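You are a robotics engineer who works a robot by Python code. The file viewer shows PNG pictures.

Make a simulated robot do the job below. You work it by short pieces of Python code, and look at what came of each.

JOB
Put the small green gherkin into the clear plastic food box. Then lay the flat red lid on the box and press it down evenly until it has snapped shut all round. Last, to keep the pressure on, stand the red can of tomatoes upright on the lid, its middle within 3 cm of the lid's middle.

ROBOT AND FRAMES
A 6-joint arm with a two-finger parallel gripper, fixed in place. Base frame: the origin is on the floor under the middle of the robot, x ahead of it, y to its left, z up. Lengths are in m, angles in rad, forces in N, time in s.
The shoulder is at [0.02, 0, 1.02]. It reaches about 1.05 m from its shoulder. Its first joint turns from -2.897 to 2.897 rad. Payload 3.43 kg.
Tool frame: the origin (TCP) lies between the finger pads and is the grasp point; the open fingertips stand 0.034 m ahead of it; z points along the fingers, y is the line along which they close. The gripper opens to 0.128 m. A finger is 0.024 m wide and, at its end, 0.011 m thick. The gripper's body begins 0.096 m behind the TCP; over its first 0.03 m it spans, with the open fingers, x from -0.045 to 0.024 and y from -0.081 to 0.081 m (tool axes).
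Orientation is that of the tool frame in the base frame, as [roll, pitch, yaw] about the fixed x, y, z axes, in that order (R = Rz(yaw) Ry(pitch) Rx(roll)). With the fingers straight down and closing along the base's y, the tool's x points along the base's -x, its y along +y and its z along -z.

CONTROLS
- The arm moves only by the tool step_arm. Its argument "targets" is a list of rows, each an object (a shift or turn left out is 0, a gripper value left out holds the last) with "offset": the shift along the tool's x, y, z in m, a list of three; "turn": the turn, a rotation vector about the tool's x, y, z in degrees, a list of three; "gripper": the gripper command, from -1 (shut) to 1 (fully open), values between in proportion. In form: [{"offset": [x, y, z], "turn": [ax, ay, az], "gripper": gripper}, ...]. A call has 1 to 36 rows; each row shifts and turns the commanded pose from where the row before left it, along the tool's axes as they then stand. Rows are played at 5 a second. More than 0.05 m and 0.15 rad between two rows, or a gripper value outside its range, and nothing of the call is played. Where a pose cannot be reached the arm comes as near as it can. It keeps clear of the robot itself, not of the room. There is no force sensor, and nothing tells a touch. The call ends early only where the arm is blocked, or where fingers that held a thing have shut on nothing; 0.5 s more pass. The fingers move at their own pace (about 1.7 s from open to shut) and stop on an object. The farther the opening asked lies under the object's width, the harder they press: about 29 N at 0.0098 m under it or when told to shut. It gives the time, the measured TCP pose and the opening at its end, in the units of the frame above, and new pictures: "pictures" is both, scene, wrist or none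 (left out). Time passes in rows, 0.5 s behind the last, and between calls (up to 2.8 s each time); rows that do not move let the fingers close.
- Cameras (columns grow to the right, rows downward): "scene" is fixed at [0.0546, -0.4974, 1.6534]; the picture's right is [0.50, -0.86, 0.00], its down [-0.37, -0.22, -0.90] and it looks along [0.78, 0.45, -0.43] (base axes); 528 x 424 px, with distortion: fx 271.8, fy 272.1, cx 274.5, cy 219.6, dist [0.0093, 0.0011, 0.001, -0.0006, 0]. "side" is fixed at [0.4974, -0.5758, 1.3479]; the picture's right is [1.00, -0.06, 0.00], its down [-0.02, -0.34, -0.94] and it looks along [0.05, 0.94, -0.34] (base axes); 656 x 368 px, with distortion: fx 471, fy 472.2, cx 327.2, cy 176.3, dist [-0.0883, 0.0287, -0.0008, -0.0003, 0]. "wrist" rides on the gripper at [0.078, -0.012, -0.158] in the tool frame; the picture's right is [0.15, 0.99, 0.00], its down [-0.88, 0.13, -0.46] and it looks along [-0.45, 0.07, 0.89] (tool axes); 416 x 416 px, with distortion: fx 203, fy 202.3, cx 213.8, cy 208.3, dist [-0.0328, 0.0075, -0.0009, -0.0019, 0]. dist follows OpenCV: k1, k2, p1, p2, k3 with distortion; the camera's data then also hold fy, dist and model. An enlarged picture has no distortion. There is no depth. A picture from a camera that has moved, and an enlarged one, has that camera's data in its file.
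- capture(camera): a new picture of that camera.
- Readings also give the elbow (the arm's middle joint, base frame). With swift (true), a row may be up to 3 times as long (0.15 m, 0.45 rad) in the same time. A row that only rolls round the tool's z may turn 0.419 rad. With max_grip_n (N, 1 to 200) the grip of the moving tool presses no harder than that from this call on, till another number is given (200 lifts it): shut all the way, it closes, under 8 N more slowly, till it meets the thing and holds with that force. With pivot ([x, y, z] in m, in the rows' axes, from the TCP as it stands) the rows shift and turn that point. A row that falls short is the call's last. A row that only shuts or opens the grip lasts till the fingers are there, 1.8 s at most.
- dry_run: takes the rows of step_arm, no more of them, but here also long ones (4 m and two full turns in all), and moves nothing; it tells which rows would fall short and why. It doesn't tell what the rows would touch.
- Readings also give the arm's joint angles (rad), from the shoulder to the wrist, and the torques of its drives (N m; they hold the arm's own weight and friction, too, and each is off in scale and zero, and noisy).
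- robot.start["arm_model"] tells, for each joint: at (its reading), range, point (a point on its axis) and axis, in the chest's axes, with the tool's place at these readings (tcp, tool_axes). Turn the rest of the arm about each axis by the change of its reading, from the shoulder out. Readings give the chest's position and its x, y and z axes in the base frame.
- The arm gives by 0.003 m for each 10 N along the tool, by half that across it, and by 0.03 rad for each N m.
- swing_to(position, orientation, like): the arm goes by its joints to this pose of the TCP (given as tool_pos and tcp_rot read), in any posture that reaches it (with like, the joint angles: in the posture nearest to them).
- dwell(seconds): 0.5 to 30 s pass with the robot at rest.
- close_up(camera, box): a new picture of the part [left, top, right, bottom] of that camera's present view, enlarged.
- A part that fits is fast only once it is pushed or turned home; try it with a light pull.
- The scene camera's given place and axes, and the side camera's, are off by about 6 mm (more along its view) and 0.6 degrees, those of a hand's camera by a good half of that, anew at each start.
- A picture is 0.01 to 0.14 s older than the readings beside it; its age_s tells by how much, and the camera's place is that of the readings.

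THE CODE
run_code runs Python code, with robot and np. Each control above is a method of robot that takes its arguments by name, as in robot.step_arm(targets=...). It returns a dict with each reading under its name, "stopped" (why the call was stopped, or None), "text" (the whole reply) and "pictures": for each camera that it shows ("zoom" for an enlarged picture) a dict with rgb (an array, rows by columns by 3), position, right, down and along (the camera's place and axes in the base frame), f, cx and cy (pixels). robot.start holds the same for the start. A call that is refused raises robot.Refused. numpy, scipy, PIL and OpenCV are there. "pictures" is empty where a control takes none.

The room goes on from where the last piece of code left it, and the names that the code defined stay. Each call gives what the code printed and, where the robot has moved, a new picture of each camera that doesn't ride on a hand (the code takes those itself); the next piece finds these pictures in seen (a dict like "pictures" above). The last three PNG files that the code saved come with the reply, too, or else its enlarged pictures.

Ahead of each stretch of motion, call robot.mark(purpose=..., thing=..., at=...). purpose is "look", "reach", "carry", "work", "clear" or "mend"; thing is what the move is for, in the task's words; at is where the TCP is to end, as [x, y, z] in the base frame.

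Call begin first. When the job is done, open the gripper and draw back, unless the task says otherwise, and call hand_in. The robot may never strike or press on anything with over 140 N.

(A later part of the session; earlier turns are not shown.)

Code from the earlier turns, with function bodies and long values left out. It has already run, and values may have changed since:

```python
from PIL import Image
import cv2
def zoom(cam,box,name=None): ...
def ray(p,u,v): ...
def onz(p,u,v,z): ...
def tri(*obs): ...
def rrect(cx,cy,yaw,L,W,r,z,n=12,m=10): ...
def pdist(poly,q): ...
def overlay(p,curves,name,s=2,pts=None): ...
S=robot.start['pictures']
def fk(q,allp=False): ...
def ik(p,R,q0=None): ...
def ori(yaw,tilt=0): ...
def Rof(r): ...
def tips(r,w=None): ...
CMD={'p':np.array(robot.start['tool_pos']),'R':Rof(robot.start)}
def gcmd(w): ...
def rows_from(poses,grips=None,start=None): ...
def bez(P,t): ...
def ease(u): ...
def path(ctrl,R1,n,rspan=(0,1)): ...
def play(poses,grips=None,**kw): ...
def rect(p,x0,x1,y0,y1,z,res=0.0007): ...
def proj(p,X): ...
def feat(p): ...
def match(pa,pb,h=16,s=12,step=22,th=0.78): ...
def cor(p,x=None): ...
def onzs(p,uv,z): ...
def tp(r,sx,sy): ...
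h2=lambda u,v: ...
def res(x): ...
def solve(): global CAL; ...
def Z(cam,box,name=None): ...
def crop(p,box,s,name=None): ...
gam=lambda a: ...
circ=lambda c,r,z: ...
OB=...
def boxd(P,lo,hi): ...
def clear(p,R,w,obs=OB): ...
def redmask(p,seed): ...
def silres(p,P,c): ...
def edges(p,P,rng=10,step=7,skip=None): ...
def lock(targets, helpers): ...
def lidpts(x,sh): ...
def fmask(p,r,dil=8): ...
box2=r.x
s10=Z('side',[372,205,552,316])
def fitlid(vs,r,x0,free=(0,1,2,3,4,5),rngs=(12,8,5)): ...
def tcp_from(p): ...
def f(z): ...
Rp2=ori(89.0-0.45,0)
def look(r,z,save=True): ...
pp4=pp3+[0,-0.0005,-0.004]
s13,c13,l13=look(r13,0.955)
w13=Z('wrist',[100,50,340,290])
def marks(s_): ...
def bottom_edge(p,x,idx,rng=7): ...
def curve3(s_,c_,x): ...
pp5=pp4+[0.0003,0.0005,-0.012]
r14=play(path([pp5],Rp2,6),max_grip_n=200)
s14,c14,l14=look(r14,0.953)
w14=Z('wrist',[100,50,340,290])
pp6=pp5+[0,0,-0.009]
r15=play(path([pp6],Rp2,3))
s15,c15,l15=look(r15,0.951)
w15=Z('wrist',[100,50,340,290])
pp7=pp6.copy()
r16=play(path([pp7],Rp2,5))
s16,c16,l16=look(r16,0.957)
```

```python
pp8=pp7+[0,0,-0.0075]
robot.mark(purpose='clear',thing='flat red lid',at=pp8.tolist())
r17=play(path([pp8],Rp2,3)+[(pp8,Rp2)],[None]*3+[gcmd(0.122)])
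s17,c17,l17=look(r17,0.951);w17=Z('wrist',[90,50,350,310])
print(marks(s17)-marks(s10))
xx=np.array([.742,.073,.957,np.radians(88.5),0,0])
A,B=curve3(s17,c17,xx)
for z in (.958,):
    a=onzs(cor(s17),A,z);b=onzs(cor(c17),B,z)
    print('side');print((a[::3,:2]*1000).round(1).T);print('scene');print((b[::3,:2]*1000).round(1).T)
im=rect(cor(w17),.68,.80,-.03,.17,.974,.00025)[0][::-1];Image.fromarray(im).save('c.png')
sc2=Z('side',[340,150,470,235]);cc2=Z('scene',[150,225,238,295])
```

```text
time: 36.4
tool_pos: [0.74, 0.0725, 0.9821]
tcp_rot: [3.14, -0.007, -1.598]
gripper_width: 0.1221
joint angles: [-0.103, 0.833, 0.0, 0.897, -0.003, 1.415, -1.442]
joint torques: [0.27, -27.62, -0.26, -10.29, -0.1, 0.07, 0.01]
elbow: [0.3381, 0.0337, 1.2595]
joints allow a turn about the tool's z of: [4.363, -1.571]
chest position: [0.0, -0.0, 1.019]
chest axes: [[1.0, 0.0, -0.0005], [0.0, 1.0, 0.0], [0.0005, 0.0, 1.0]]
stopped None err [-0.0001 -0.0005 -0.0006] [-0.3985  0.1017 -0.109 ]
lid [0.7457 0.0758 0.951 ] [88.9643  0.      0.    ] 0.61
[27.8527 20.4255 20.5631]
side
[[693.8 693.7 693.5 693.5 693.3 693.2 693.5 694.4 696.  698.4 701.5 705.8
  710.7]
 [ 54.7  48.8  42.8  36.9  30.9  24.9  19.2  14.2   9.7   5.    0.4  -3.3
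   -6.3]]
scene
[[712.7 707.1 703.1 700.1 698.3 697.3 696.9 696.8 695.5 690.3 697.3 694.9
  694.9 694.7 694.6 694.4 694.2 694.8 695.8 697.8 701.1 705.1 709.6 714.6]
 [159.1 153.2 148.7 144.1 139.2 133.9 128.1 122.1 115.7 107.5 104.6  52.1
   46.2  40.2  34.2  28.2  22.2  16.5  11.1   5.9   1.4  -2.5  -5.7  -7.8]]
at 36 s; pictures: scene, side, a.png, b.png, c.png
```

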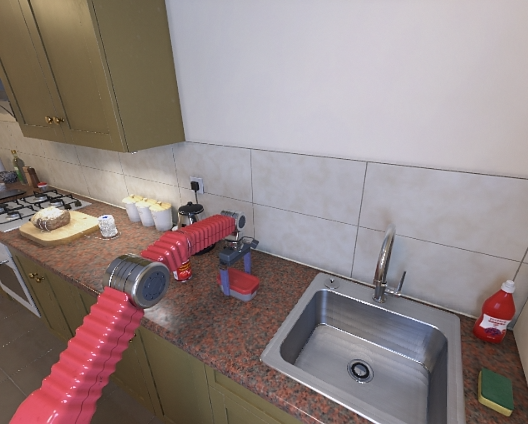

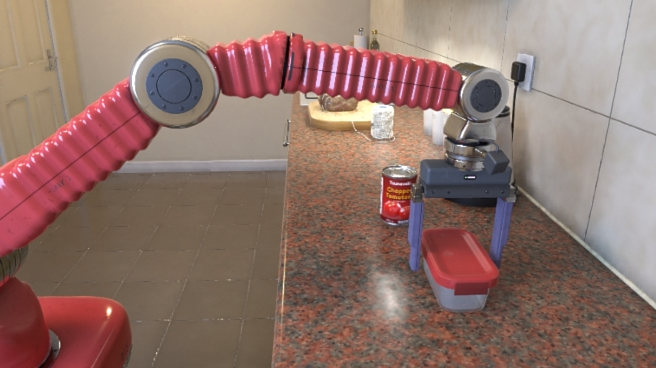

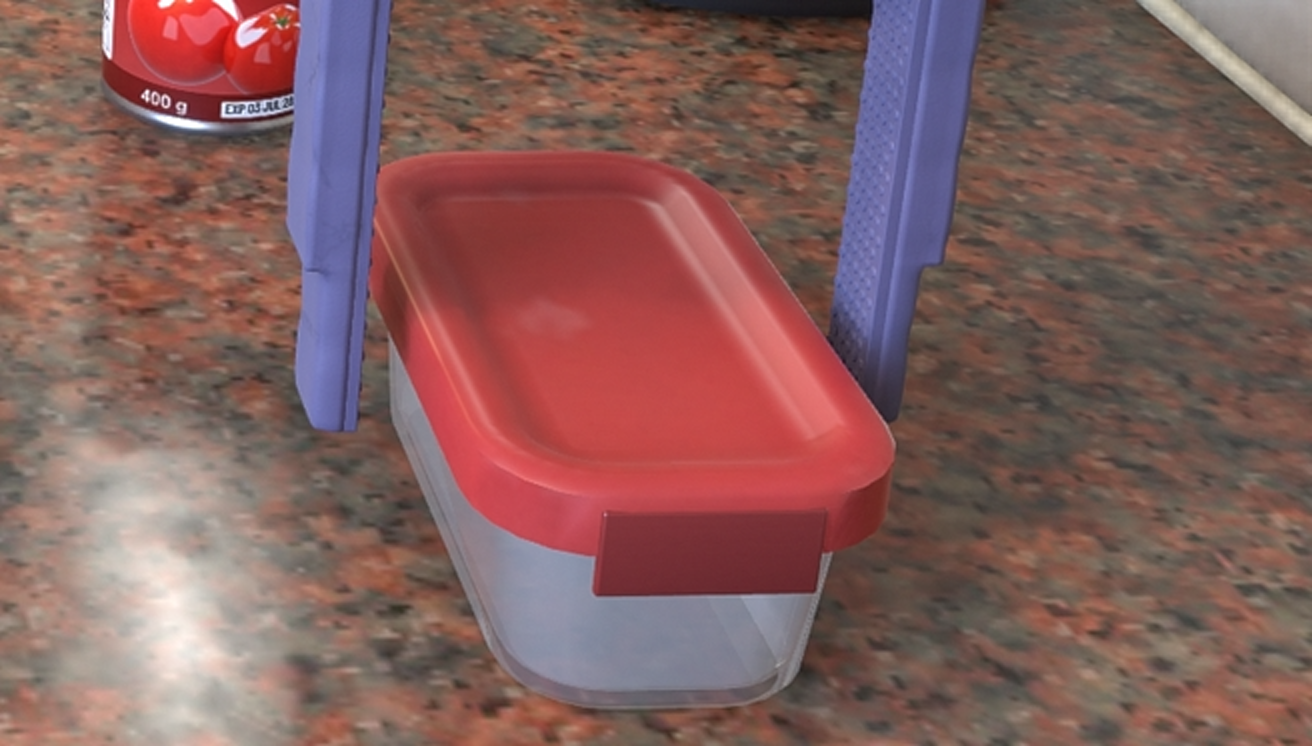

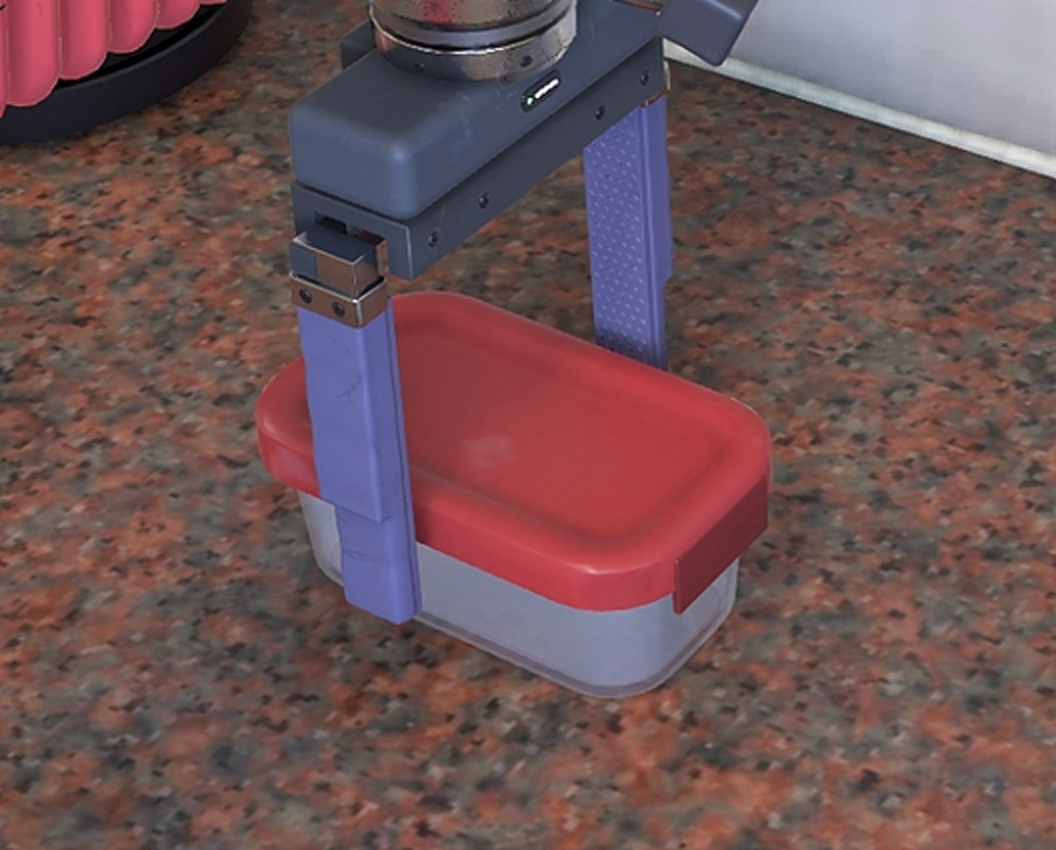

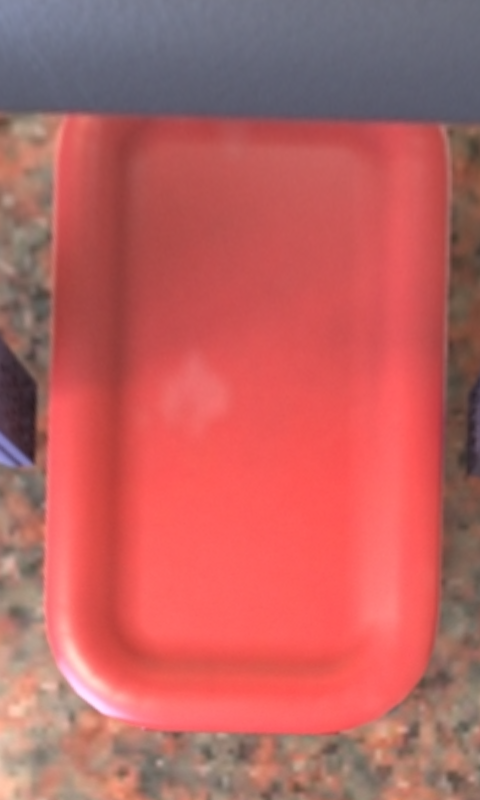

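```python
CAN=np.array([0.7009,0.3426]);Rc=ori(55,25);pc=np.array([*CAN,0.986]);pc_up=pc+np.array([0,0,0.082])-0.018*np.array([np.cos(np.radians(55)),np.sin(np.radians(55)),0])
ps=path([CMD['p']+[0,0,0.10],[0.735,0.10,1.10],pc_up+[0.0,-0.04,0.035],pc_up],Rc,16,(0.17,0.9))
OB2=dict(OB);OB2['box']=(np.vstack([np.array([a+(b-a)*t for a,b in zip(P,np.roll(P,-1,0)) for t in np.linspace(0,1,12)]) for P in (rrect(.7415,.073,box2[2],.17,.0975,.029,z) for z in (.96,.98))]),0)
q=r17['joint angles']
for p,R in ps:
    q,e=ik(p,R,q);print(p,round(e,4),q.round(2),clear(p,R,0.122,OB2))
print(clear(pc,Rc,0.11,OB2))
dr=robot.dry_run(targets=rows_from(ps))['text'];print(dr)
if 'every row' in dr and min(min(clear(p,R,0.122,OB2).values()) for p,R in ps)>0.009:
    robot.mark(purpose='reach',thing='red can of tomatoes',at=pc.tolist())
    r18=play(ps,[None]*6+[gcmd(0.108)]*10)
    s18=Z('side',[330,130,480,235]);c18=Z('scene',[150,225,238,295]);w18=Z('wrist',[110,70,320,280])
    cn=[circ(CAN,.037,1.019),circ(CAN,.037,.91)]
    overlay(cor(s18),cn,'a.png',1);overlay(cor(w18),cn,'b.png');Z('side',[372,205,552,316],'c.png')
```

```text
[0.7401 0.073  0.9912] 0.0 [-0.1   0.83 -0.    0.89  0.    1.43 -1.44] {'handle': 0.256, 'kettle': 0.334, 'switch': 0.302, 'can': 0.199, 'box': 0.011}
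[0.74   0.0736 1.004 ] 0.0 [-0.1   0.83 -0.    0.86  0.    1.46 -1.44] {'handle': 0.257, 'kettle': 0.335, 'switch': 0.302, 'can': 0.203, 'box': 0.011}
[0.7396 0.0755 1.0208] 0.0 [-0.1   0.83  0.    0.82  0.    1.5  -1.44] {'handle': 0.258, 'kettle': 0.335, 'switch': 0.302, 'can': 0.208, 'box': 0.012}
[0.7384 0.0811 1.0407] 0.0 [-0.11  0.83  0.    0.77  0.    1.55 -1.43] {'handle': 0.258, 'kettle': 0.333, 'switch': 0.301, 'can': 0.212, 'box': 0.028}
[0.7356 0.0939 1.0604] 0.0 [-0.12  0.81 -0.    0.75  0.04  1.56 -1.37] {'handle': 0.26, 'kettle': 0.329, 'switch': 0.298, 'can': 0.195, 'box': 0.047}
[0.731  0.1149 1.0754] 0.0 [-0.13  0.78 -0.    0.77  0.08  1.54 -1.29] {'handle': 0.25, 'kettle': 0.319, 'switch': 0.29, 'can': 0.17, 'box': 0.062}
[0.7253 0.1408 1.0845] 0.0 [-0.15  0.74 -0.    0.82  0.12  1.5  -1.2 ] {'handle': 0.229, 'kettle': 0.304, 'switch': 0.279, 'can': 0.142, 'box': 0.071}
[0.7193 0.1686 1.0895] 0.0 [-0.18  0.7   0.    0.88  0.16  1.44 -1.11] {'handle': 0.206, 'kettle': 0.287, 'switch': 0.267, 'can': 0.113, 'box': 0.076}
[0.7133 0.1968 1.0915] 0.0 [-0.21  0.66 -0.    0.95  0.2   1.37 -1.03] {'handle': 0.184, 'kettle': 0.27, 'switch': 0.256, 'can': 0.085, 'box': 0.079}
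[0.7076 0.2242 1.0915] 0.0 [-0.24  0.63 -0.    1.01  0.23  1.3  -0.95] {'handle': 0.164, 'kettle': 0.253, 'switch': 0.246, 'can': 0.062, 'box': 0.085}
[0.7025 0.25   1.0899] 0.0 [-0.27  0.6   0.    1.07  0.25  1.22 -0.87] {'handle': 0.145, 'kettle': 0.236, 'switch': 0.237, 'can': 0.047, 'box': 0.094}
[0.6981 0.2732 1.0869] 0.0 [-0.3   0.58 -0.    1.12  0.27  1.15 -0.8 ] {'handle': 0.13, 'kettle': 0.221, 'switch': 0.23, 'can': 0.039, 'box': 0.105}
[0.6946 0.2932 1.0829] 0.0 [-0.33  0.56 -0.    1.17  0.29  1.08 -0.74] {'handle': 0.117, 'kettle': 0.209, 'switch': 0.224, 'can': 0.033, 'box': 0.115}
[0.6922 0.3093 1.078 ] 0.0 [-0.35  0.57 -0.    1.17  0.28  1.05 -0.71] {'handle': 0.105, 'kettle': 0.197, 'switch': 0.219, 'can': 0.03, 'box': 0.126}
[0.6909 0.3209 1.0728] 0.0 [-0.37  0.58 -0.    1.17  0.28  1.04 -0.69] {'handle': 0.097, 'kettle': 0.188, 'switch': 0.214, 'can': 0.029, 'box': 0.134}
[0.6906 0.3279 1.068 ] 0.0 [-0.38  0.59 -0.    1.17  0.28  1.03 -0.68] {'handle': 0.092, 'kettle': 0.182, 'switch': 0.211, 'can': 0.028, 'box': 0.138}
{'handle': 0.088, 'kettle': 0.143, 'switch': 0.18, 'can': 0.018, 'box': 0.123}
every row is in reach
time: 40.2
tool_pos: [0.6926, 0.3279, 1.0678]
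tcp_rot: [-3.138, 0.437, -2.181]
gripper_width: 0.1079
joint angles: [-0.374, 0.588, 0.0, 1.162, 0.272, 1.038, -0.684]
joint torques: [0.15, -24.5, -0.4, -10.7, 0.33, -0.38, -0.09]
elbow: [0.2592, 0.0914, 1.3282]
joints allow a turn about the tool's z of: [3.665, -2.269]
chest position: [0.0, 0.0001, 1.019]
chest axes: [[1.0, 0.0, -0.0005], [0.0, 1.0, 0.0], [0.0005, 0.0, 1.0]]
stopped None err [ 0.002   0.     -0.0002] [-0.0756 -0.1748 -0.0492]
at 40 s; pictures: scene, side, a.png, b.png, c.png
```

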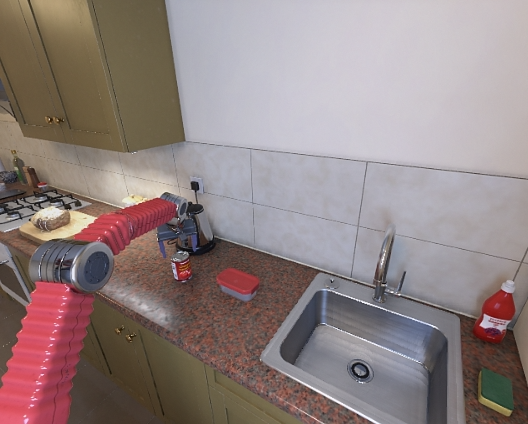

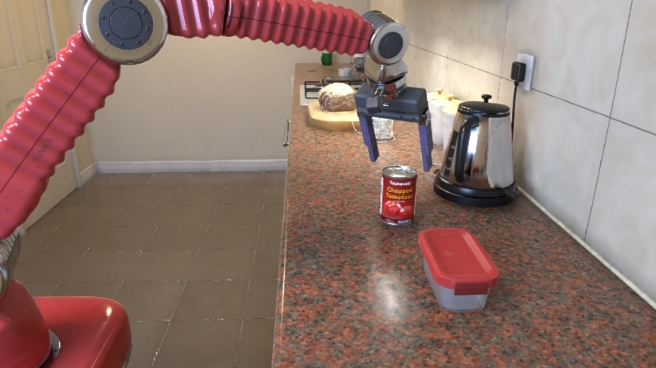

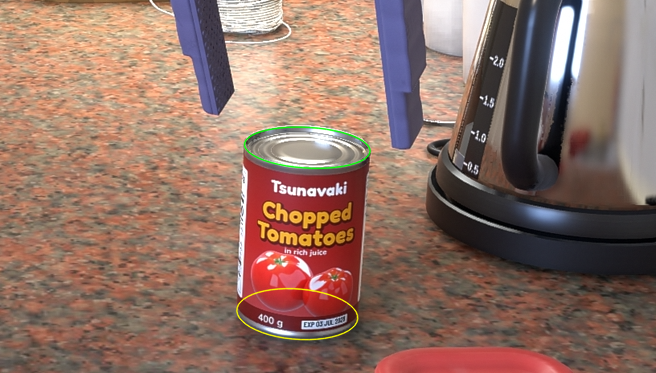

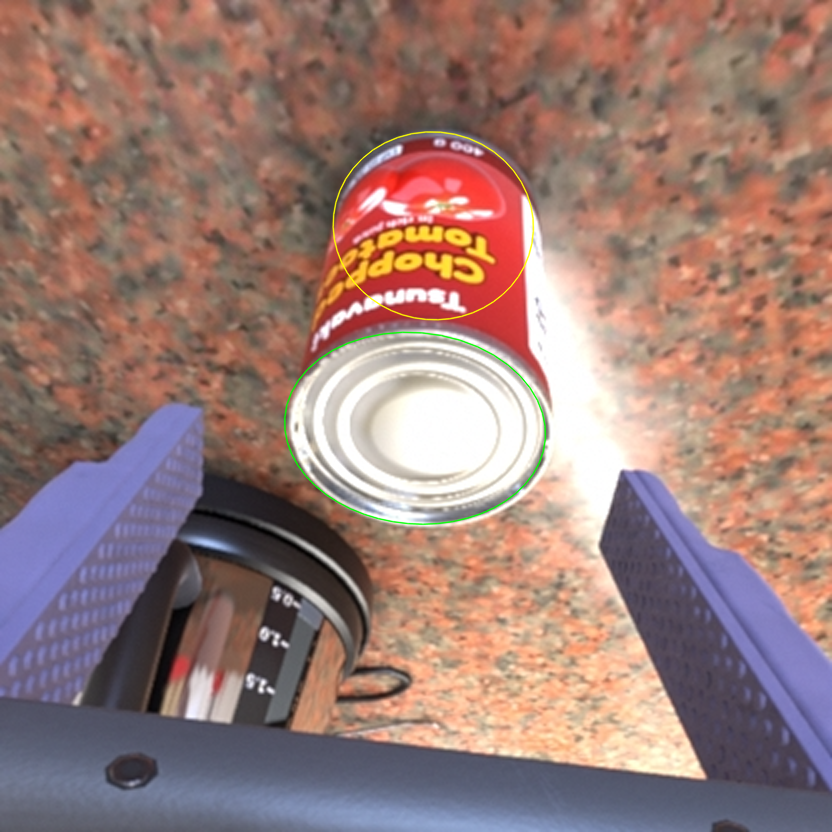

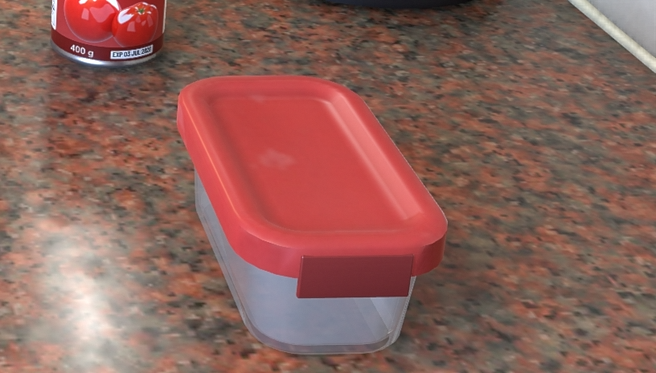

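```python
pc=np.array([CAN[0]-0.0015,CAN[1],0.986])
robot.mark(purpose='reach',thing='red can of tomatoes',at=pc.tolist())
r19=play(path([pc],Rc,7),[None]*4+[gcmd(0.098)]*3)
s19=Z('side',[330,130,480,235]);w19=Z('wrist',[90,70,340,320])
overlay(cor(s19),cn,'a.png',1);overlay(cor(w19),cn,'b.png',1)
```

```text
time: 42.0
tool_pos: [0.702, 0.3442, 0.9854]
tcp_rot: [3.141, 0.436, -2.18]
gripper_width: 0.0981
joint angles: [-0.391, 0.667, 0.0, 1.236, 0.297, 0.888, -0.717]
joint torques: [0.49, -26.15, -0.1, -10.29, 0.29, -0.48, -0.07]
elbow: [0.2758, 0.1072, 1.3096]
joints allow a turn about the tool's z of: [3.665, -2.269]
chest position: [-0.0001, -0.0, 1.019]
chest axes: [[1.0, 0.0, -0.0004], [0.0, 1.0, 0.0], [0.0004, 0.0, 1.0]]
stopped None err [ 0.0026  0.0016 -0.0006] [0.002  0.0361 0.1095]
at 42 s; pictures: scene, side, a.png, b.png
```

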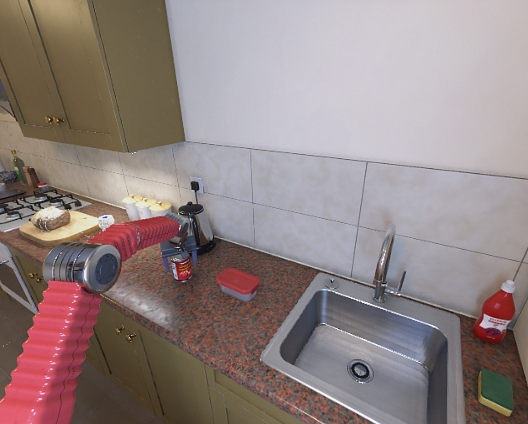

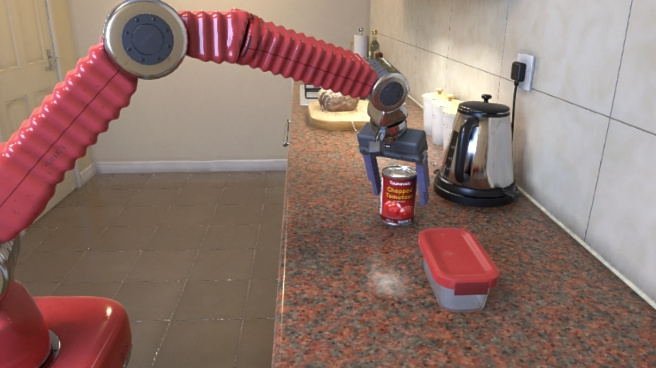

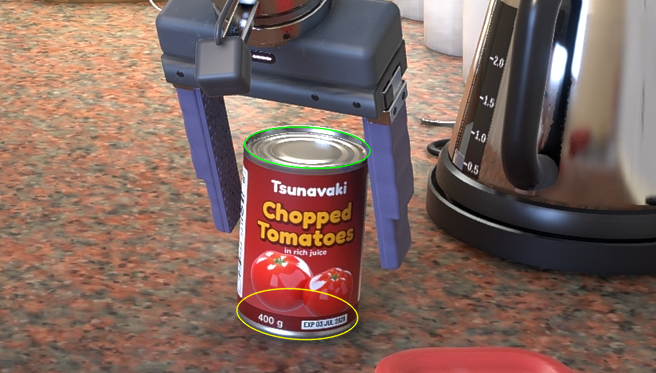

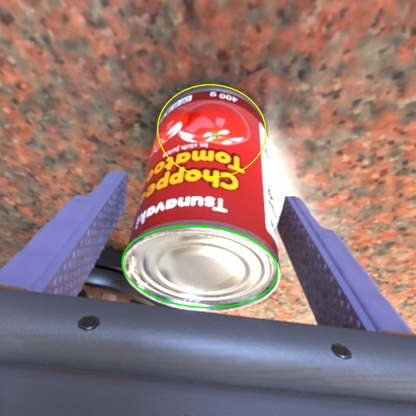

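```python
r20=play([(pc,Rc)],[-1]);w20=Z('wrist',[90,70,340,320])
LC=np.array([0.7417,0.0732]);Rd=ori(36,25)
pd=pc+np.array([*(LC-CAN),0.990-0.910])
ps=path([pc+[0,0,0.11],pc+[0.005,-0.03,0.135],pd+[0,0.0,0.045],pd],Rd,18,(0.2,0.9))
print([(round(p[1],3),round(p[2]-0.076,3)) for p,R in ps])
dr=robot.dry_run(targets=rows_from(ps))['text'];print(dr)
if 'every row' in dr and 0.068<r20['gripper_width']<0.078:
    robot.mark(purpose='carry',thing='red can of tomatoes',at=(pd-[0,0,0.014]).tolist())
    r21=play(ps)
    s21=Z('side',[372,170,572,320]);c21=Z('scene',[190,236,288,314]);w21=Z('wrist',[90,70,340,320])
    cn=[circ(LC,.037,1.099),circ(LC,.037,.99)]
    overlay(cor(s21),cn,'a.png');overlay(cor(c21),cn,'b.png');Image.fromarray(np.hstack([w20['rgb'],w21['rgb']])).save('c.png')
```

```text
time: 43.4
tool_pos: [0.702, 0.3444, 0.9851]
tcp_rot: [3.141, 0.436, -2.18]
gripper_width: 0.0739
joint angles: [-0.391, 0.667, 0.0, 1.236, 0.297, 0.888, -0.717]
joint torques: [0.48, -27.41, -0.08, -11.53, 0.29, -0.57, 0.02]
elbow: [0.2758, 0.1072, 1.3096]
joints allow a turn about the tool's z of: [3.665, -2.269]
chest position: [0.0, 0.0001, 1.019]
chest axes: [[1.0, 0.0, -0.0005], [0.0, 1.0, -0.0001], [0.0005, 0.0001, 1.0]]
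stopped None err [ 0.0026  0.0018 -0.0009] [0.002  0.0361 0.1095]
[(np.float64(0.343), np.float64(0.918)), (np.float64(0.342), np.float64(0.929)), (np.float64(0.341), np.float64(0.945)), (np.float64(0.337), np.float64(0.963)), (np.float64(0.329), np.float64(0.982)), (np.float64(0.313), np.float64(1.0)), (np.float64(0.291), np.float64(1.013)), (np.float64(0.266), np.float64(1.021)), (np.float64(0.239), np.float64(1.025)), (np.float64(0.211), np.float64(1.027)), (np.float64(0.185), np.float64(1.027)), (np.float64(0.159), np.float64(1.025)), (np.float64(0.136), np.float64(1.021)), (np.float64(0.115), np.float64(1.017)), (np.float64(0.098), np.float64(1.012)), (np.float64(0.084), np.float64(1.005)), (np.float64(0.076), np.float64(0.997)), (np.float64(0.073), np.float64(0.99))]
every row is in reach
time: 47.4
tool_pos: [0.7405, 0.0733, 1.0639]
tcp_rot: [3.14, 0.437, -2.507]
gripper_width: 0.0739
joint angles: [-0.016, 0.527, 0.0, 1.269, 0.297, 1.002, -0.733]
joint torques: [0.48, -26.69, -0.22, -12.83, 0.6, -0.59, -0.03]
elbow: [0.2548, 0.0043, 1.3448]
joints allow a turn about the tool's z of: [3.665, -2.269]
chest position: [0.0001, -0.0, 1.019]
chest axes: [[1.0, 0.0, -0.0006], [0.0, 1.0, 0.0], [0.0006, 0.0, 1.0]]
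stopped None err [ 0.0003  0.0001 -0.0021] [0.0893 0.0179 0.3981]
at 47 s; pictures: scene, side, a.png, b.png, c.png
```

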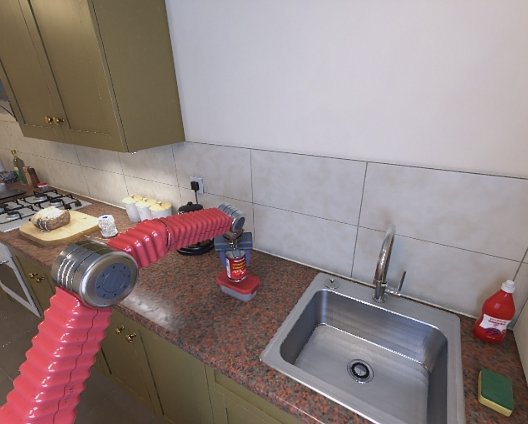

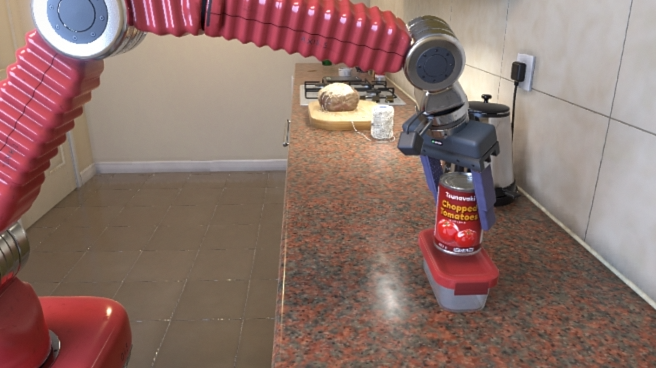

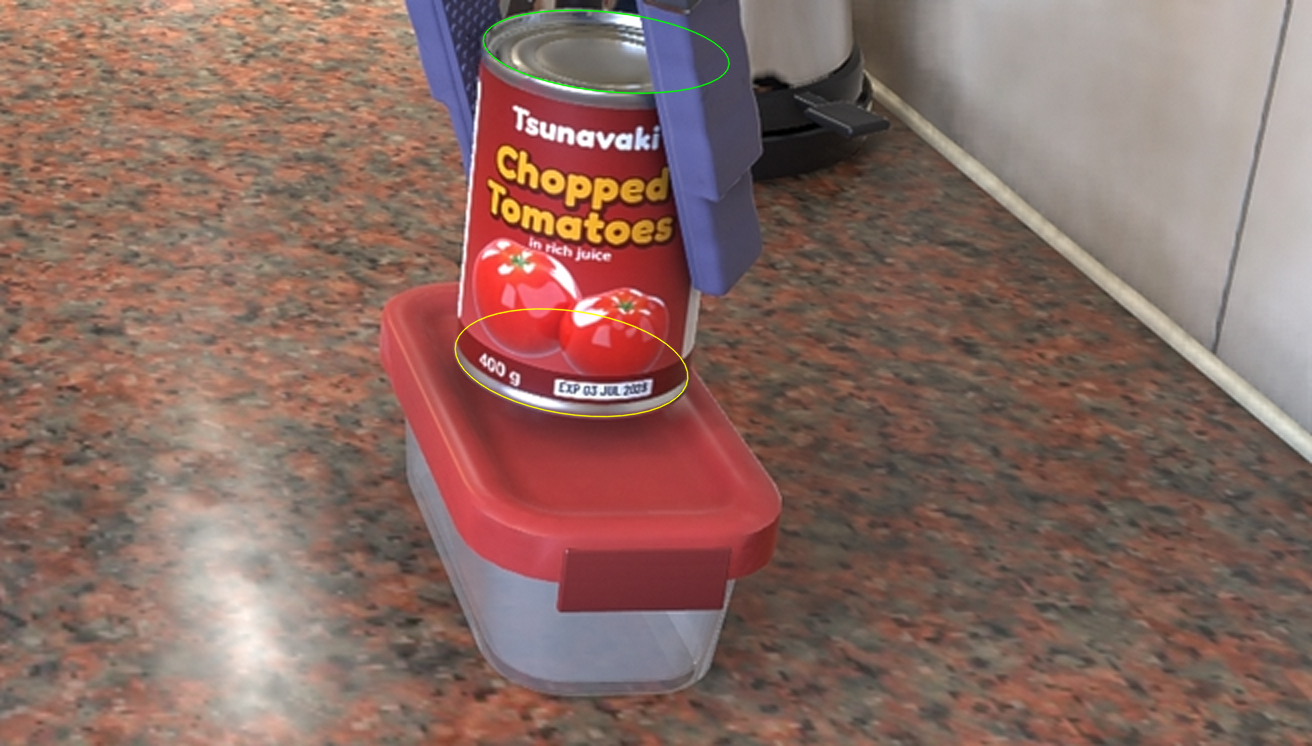

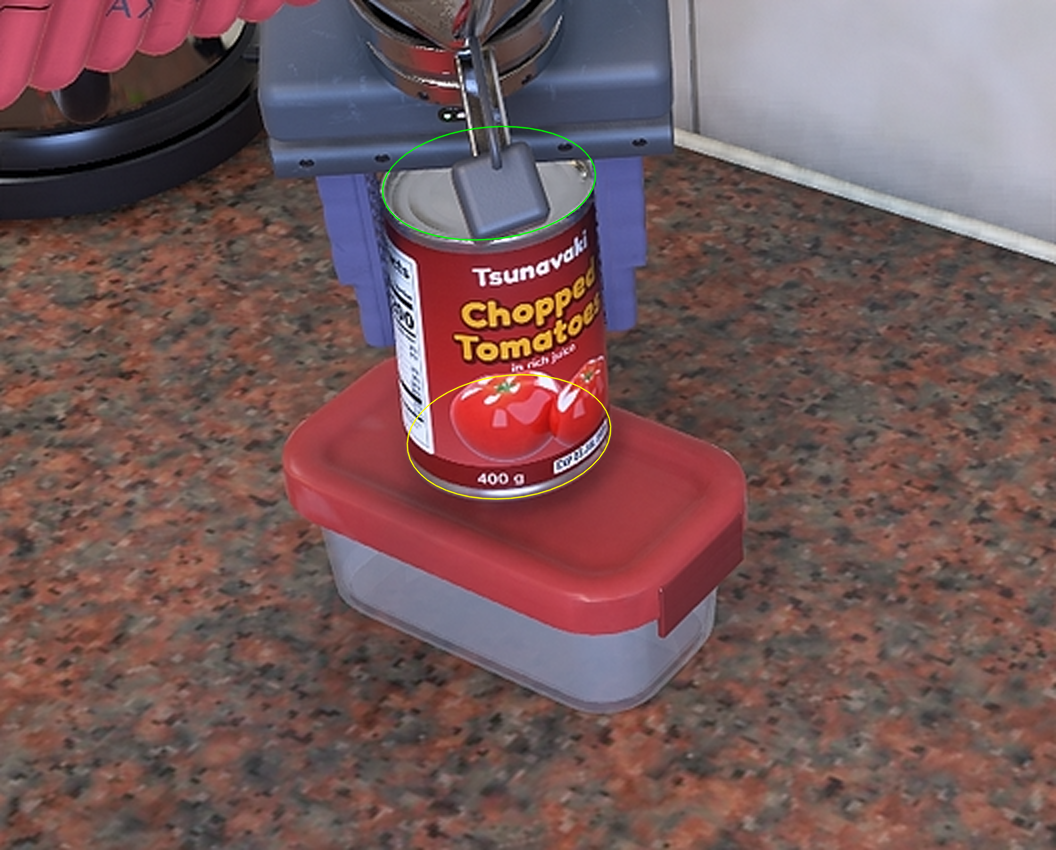

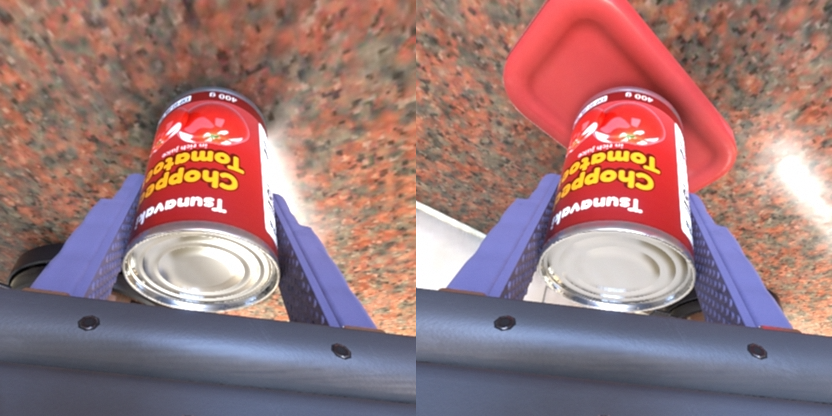

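```python
pd2=pd+[0,0,-0.017]
robot.mark(purpose='carry',thing='red can of tomatoes',at=pd2.tolist())
r22=play(path([pd2],Rd,5))
s22=Z('side',[372,170,572,320]);c22=Z('scene',[190,236,288,314])
cn=[circ(LC,.037,.977+.109),circ(LC,.037,.977)]
overlay(cor(s22),cn,'a.png');overlay(cor(c22),cn,'b.png',1)
print('load change N',(r22['joint torques'][1]-r21['joint torques'][1])/.72)
```

```text
time: 48.6
tool_pos: [0.7413, 0.0717, 1.0524]
tcp_rot: [3.134, 0.435, -2.514]
gripper_width: 0.0739
joint angles: [-0.014, 0.532, 0.0, 1.29, 0.302, 0.983, -0.742]
joint torques: [0.73, -19.7, -0.12, -8.33, -0.16, -0.05, -0.09]
elbow: [0.2591, 0.005, 1.3416]
joints allow a turn about the tool's z of: [3.665, -2.269]
chest position: [-0.0001, -0.0, 1.019]
chest axes: [[1.0, 0.0, -0.0003], [0.0, 1.0, 0.0], [0.0003, 0.0, 1.0]]
stopped None err [ 0.0011 -0.0015  0.0034] [0.2743 0.2935 0.142 ]
load change N 9.708333333333336
at 49 s; pictures: scene, side, a.png, b.png
```

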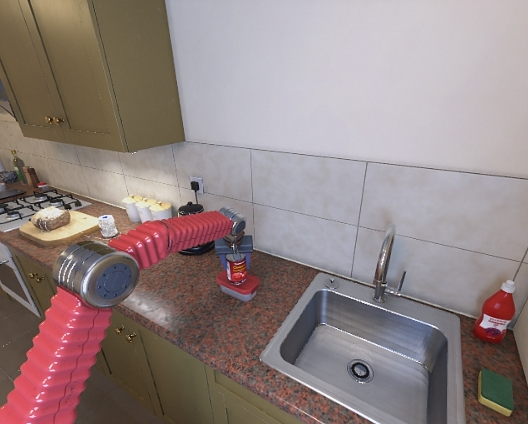

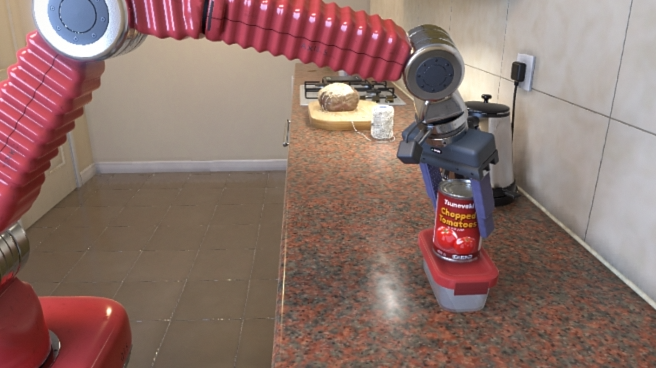

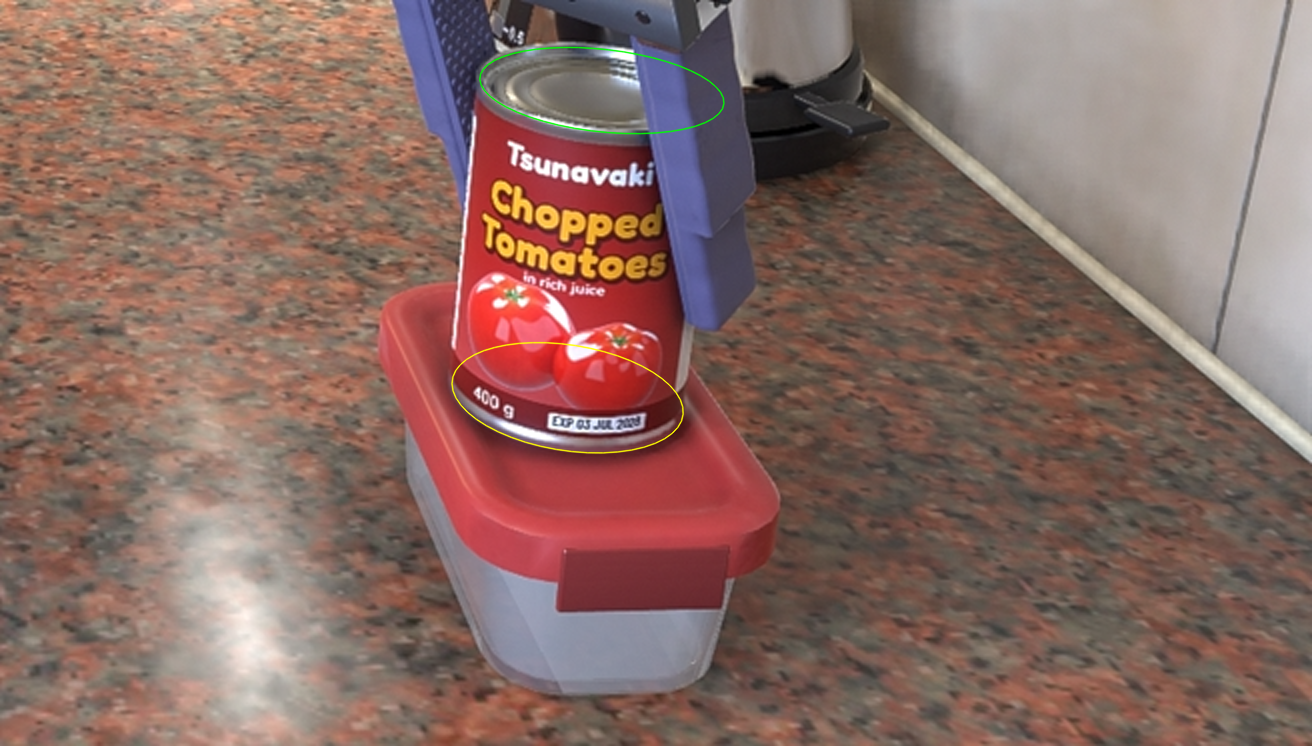

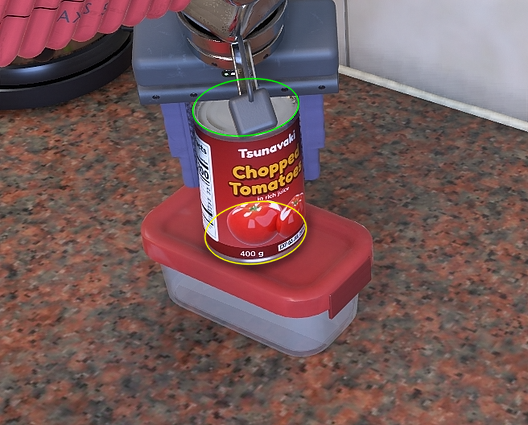

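```python
pe=pd2-Rd[:,2]*0.16+np.array([-0.03,-0.015,0])
ps=[(pd2,Rd)]+path([pd2-Rd[:,2]*0.12,pe],Rd,9)
gs=[1]+[None]*9
dr=robot.dry_run(targets=rows_from(ps,gs))['text'];print(dr)
if 'every row' in dr:
    robot.mark(purpose='clear',thing='red can of tomatoes',at=pe.tolist())
    r23=play(ps,gs,pictures='wrist')
    s23=Z('side',[372,165,572,320]);c23=Z('scene',[190,236,288,314]);s23b=Z('side',[372,205,552,316])
    cn=[circ(LC,.037,.978+.109),circ(LC,.037,.978)]
    overlay(cor(s23),cn,'a.png');overlay(cor(c23),cn,'b.png')
    print(marks(s23b)-marks(s10))
    now=robot.capture(camera='side')['pictures']['side']['rgb']
    Image.fromarray(cv2.resize(np.hstack([S['side']['rgb'][60:330,290:560],now[60:330,290:560]]),None,fx=2.4,fy=2.4)).save('c.png')
```

```text
every row is in reach
time: 52.0
tool_pos: [0.6566, 0.019, 1.1931]
tcp_rot: [-3.14, 0.438, -2.512]
gripper_width: 0.1282
joint angles: [0.08, 0.281, 0.0, 1.314, 0.298, 1.222, -0.766]
joint torques: [0.22, -18.16, -0.32, -10.65, 0.24, -0.3, 0.01]
elbow: [0.1682, -0.0128, 1.3918]
joints allow a turn about the tool's z of: [3.665, -2.094]
chest position: [-0.0001, -0.0, 1.019]
chest axes: [[1.0, 0.0, -0.0004], [0.0, 1.0, 0.0], [0.0004, 0.0, 1.0]]
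stopped None err [ 0.0011  0.0005 -0.0009] [-0.0106 -0.1259  0.0344]
[38.0028 20.4999 20.8455]
at 52 s; pictures: scene, side, a.png, b.png, c.png
```

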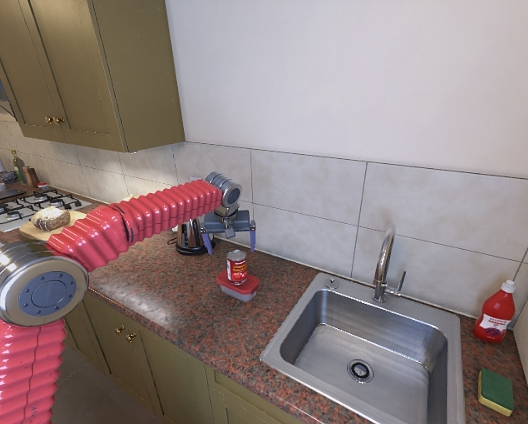

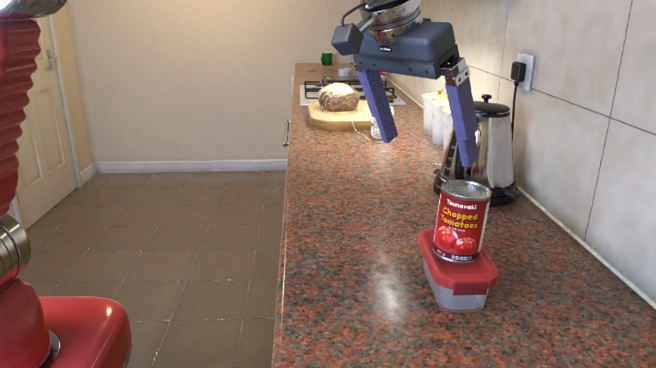

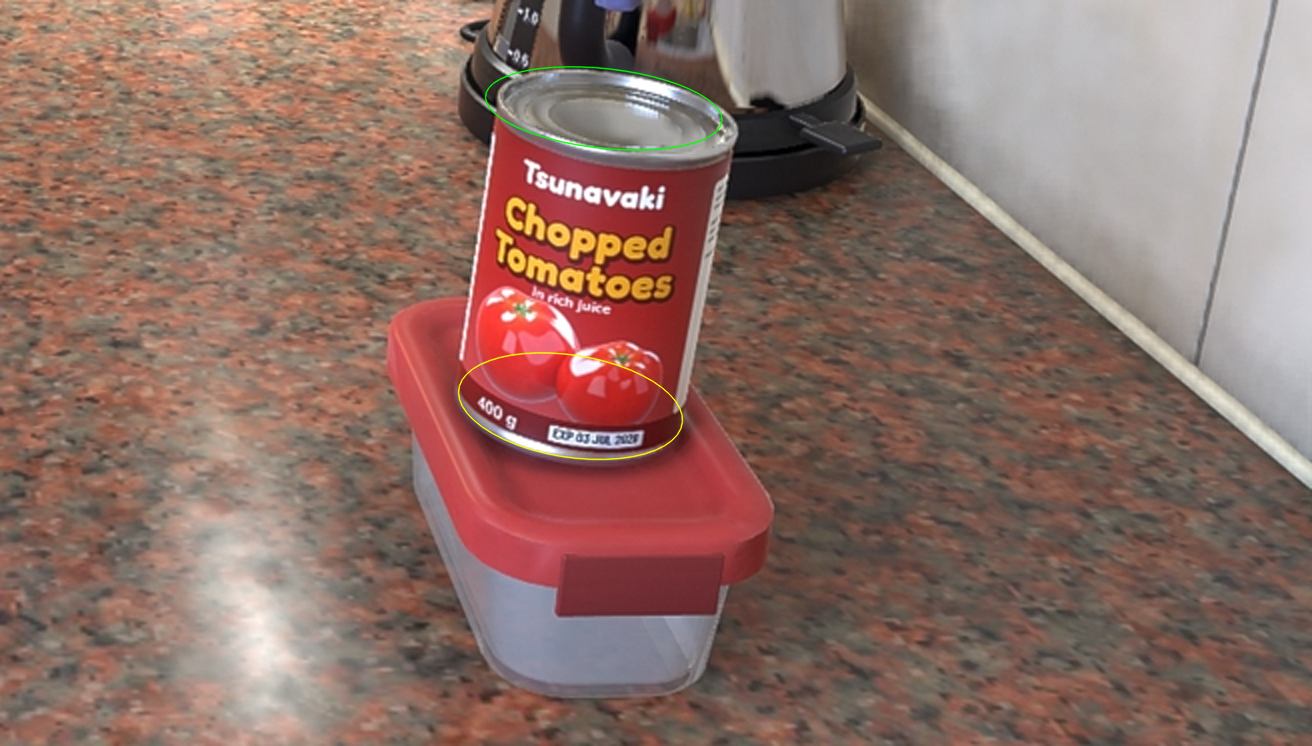

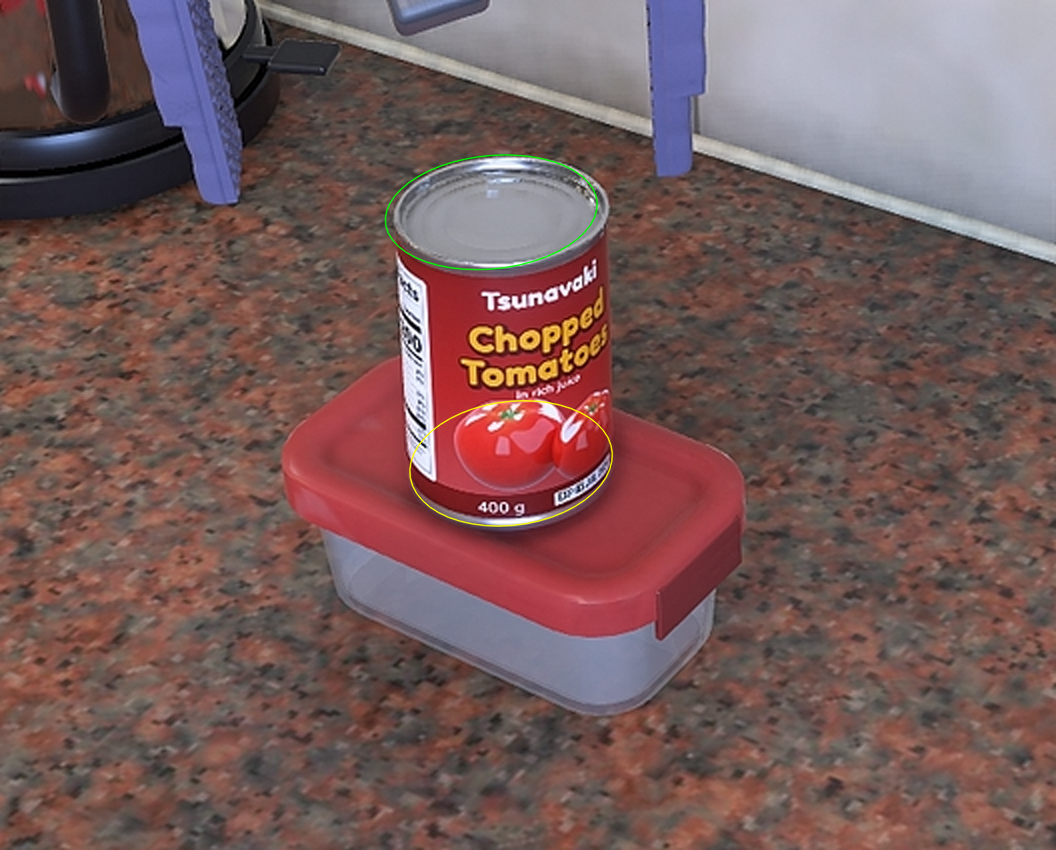

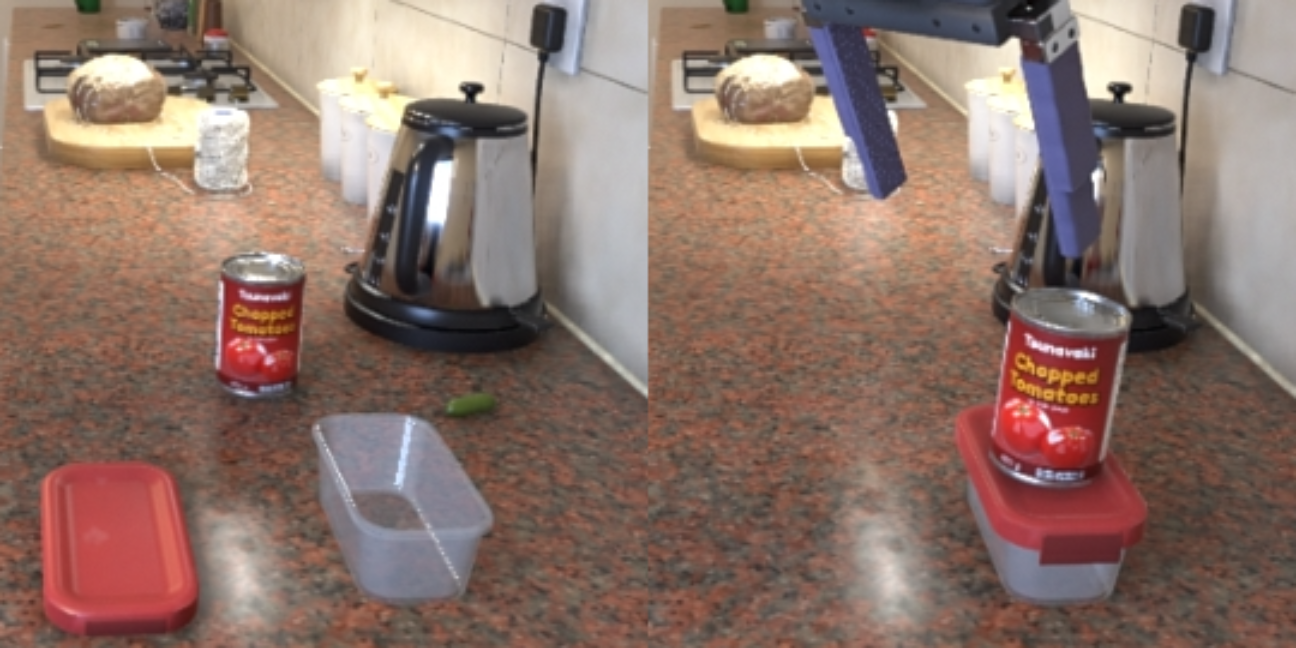

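```python
robot.dwell(seconds=1.5)
s24=Z('side',[372,165,572,320]);c24=Z('scene',[190,236,288,314]);w24=Z('wrist',[130,60,300,230],'c.png');s24b=Z('side',[372,205,552,316]);c24b=Z('scene',[195,244,283,314])
def shift(a,b,box):
    l,t,r_,bt=box;g=lambda p:cv2.cvtColor(p['rgb'],cv2.COLOR_RGB2GRAY)[t:bt,l:r_].astype(np.float32)
    return np.round(cv2.phaseCorrelate(g(a),g(b),cv2.createHanningWindow((r_-l,bt-t),cv2.CV_32F))[0],2)
print('can shift px',shift(s23,s24,(250,40,360,160)),shift(c23,c24,(200,80,300,200)))
top=tri((cor(s24),*h2(617,111)),(cor(c24),*h2(501,211)));print(top,'lean deg',np.degrees(np.linalg.norm(top[0][:2]-LC)/.109))
Image.fromarray(cv2.resize(np.hstack([s17['rgb'][:,160:470],s24b['rgb'][:,160:470]]),None,fx=2,fy=2)).save('a.png')
Image.fromarray(cv2.resize(np.hstack([c17['rgb'][100:380,110:410],c24b['rgb'][100:380,110:410]]),None,fx=2.2,fy=2.2)).save('b.png')
```

```text
can shift px [-0.01  0.  ] [-0.01 -0.  ]
(array([0.7463, 0.0724, 1.0849]), [0.0005, 0.0005]) lean deg 2.4724273127866643
at 53 s; pictures: scene, side, c.png, a.png, b.png
```

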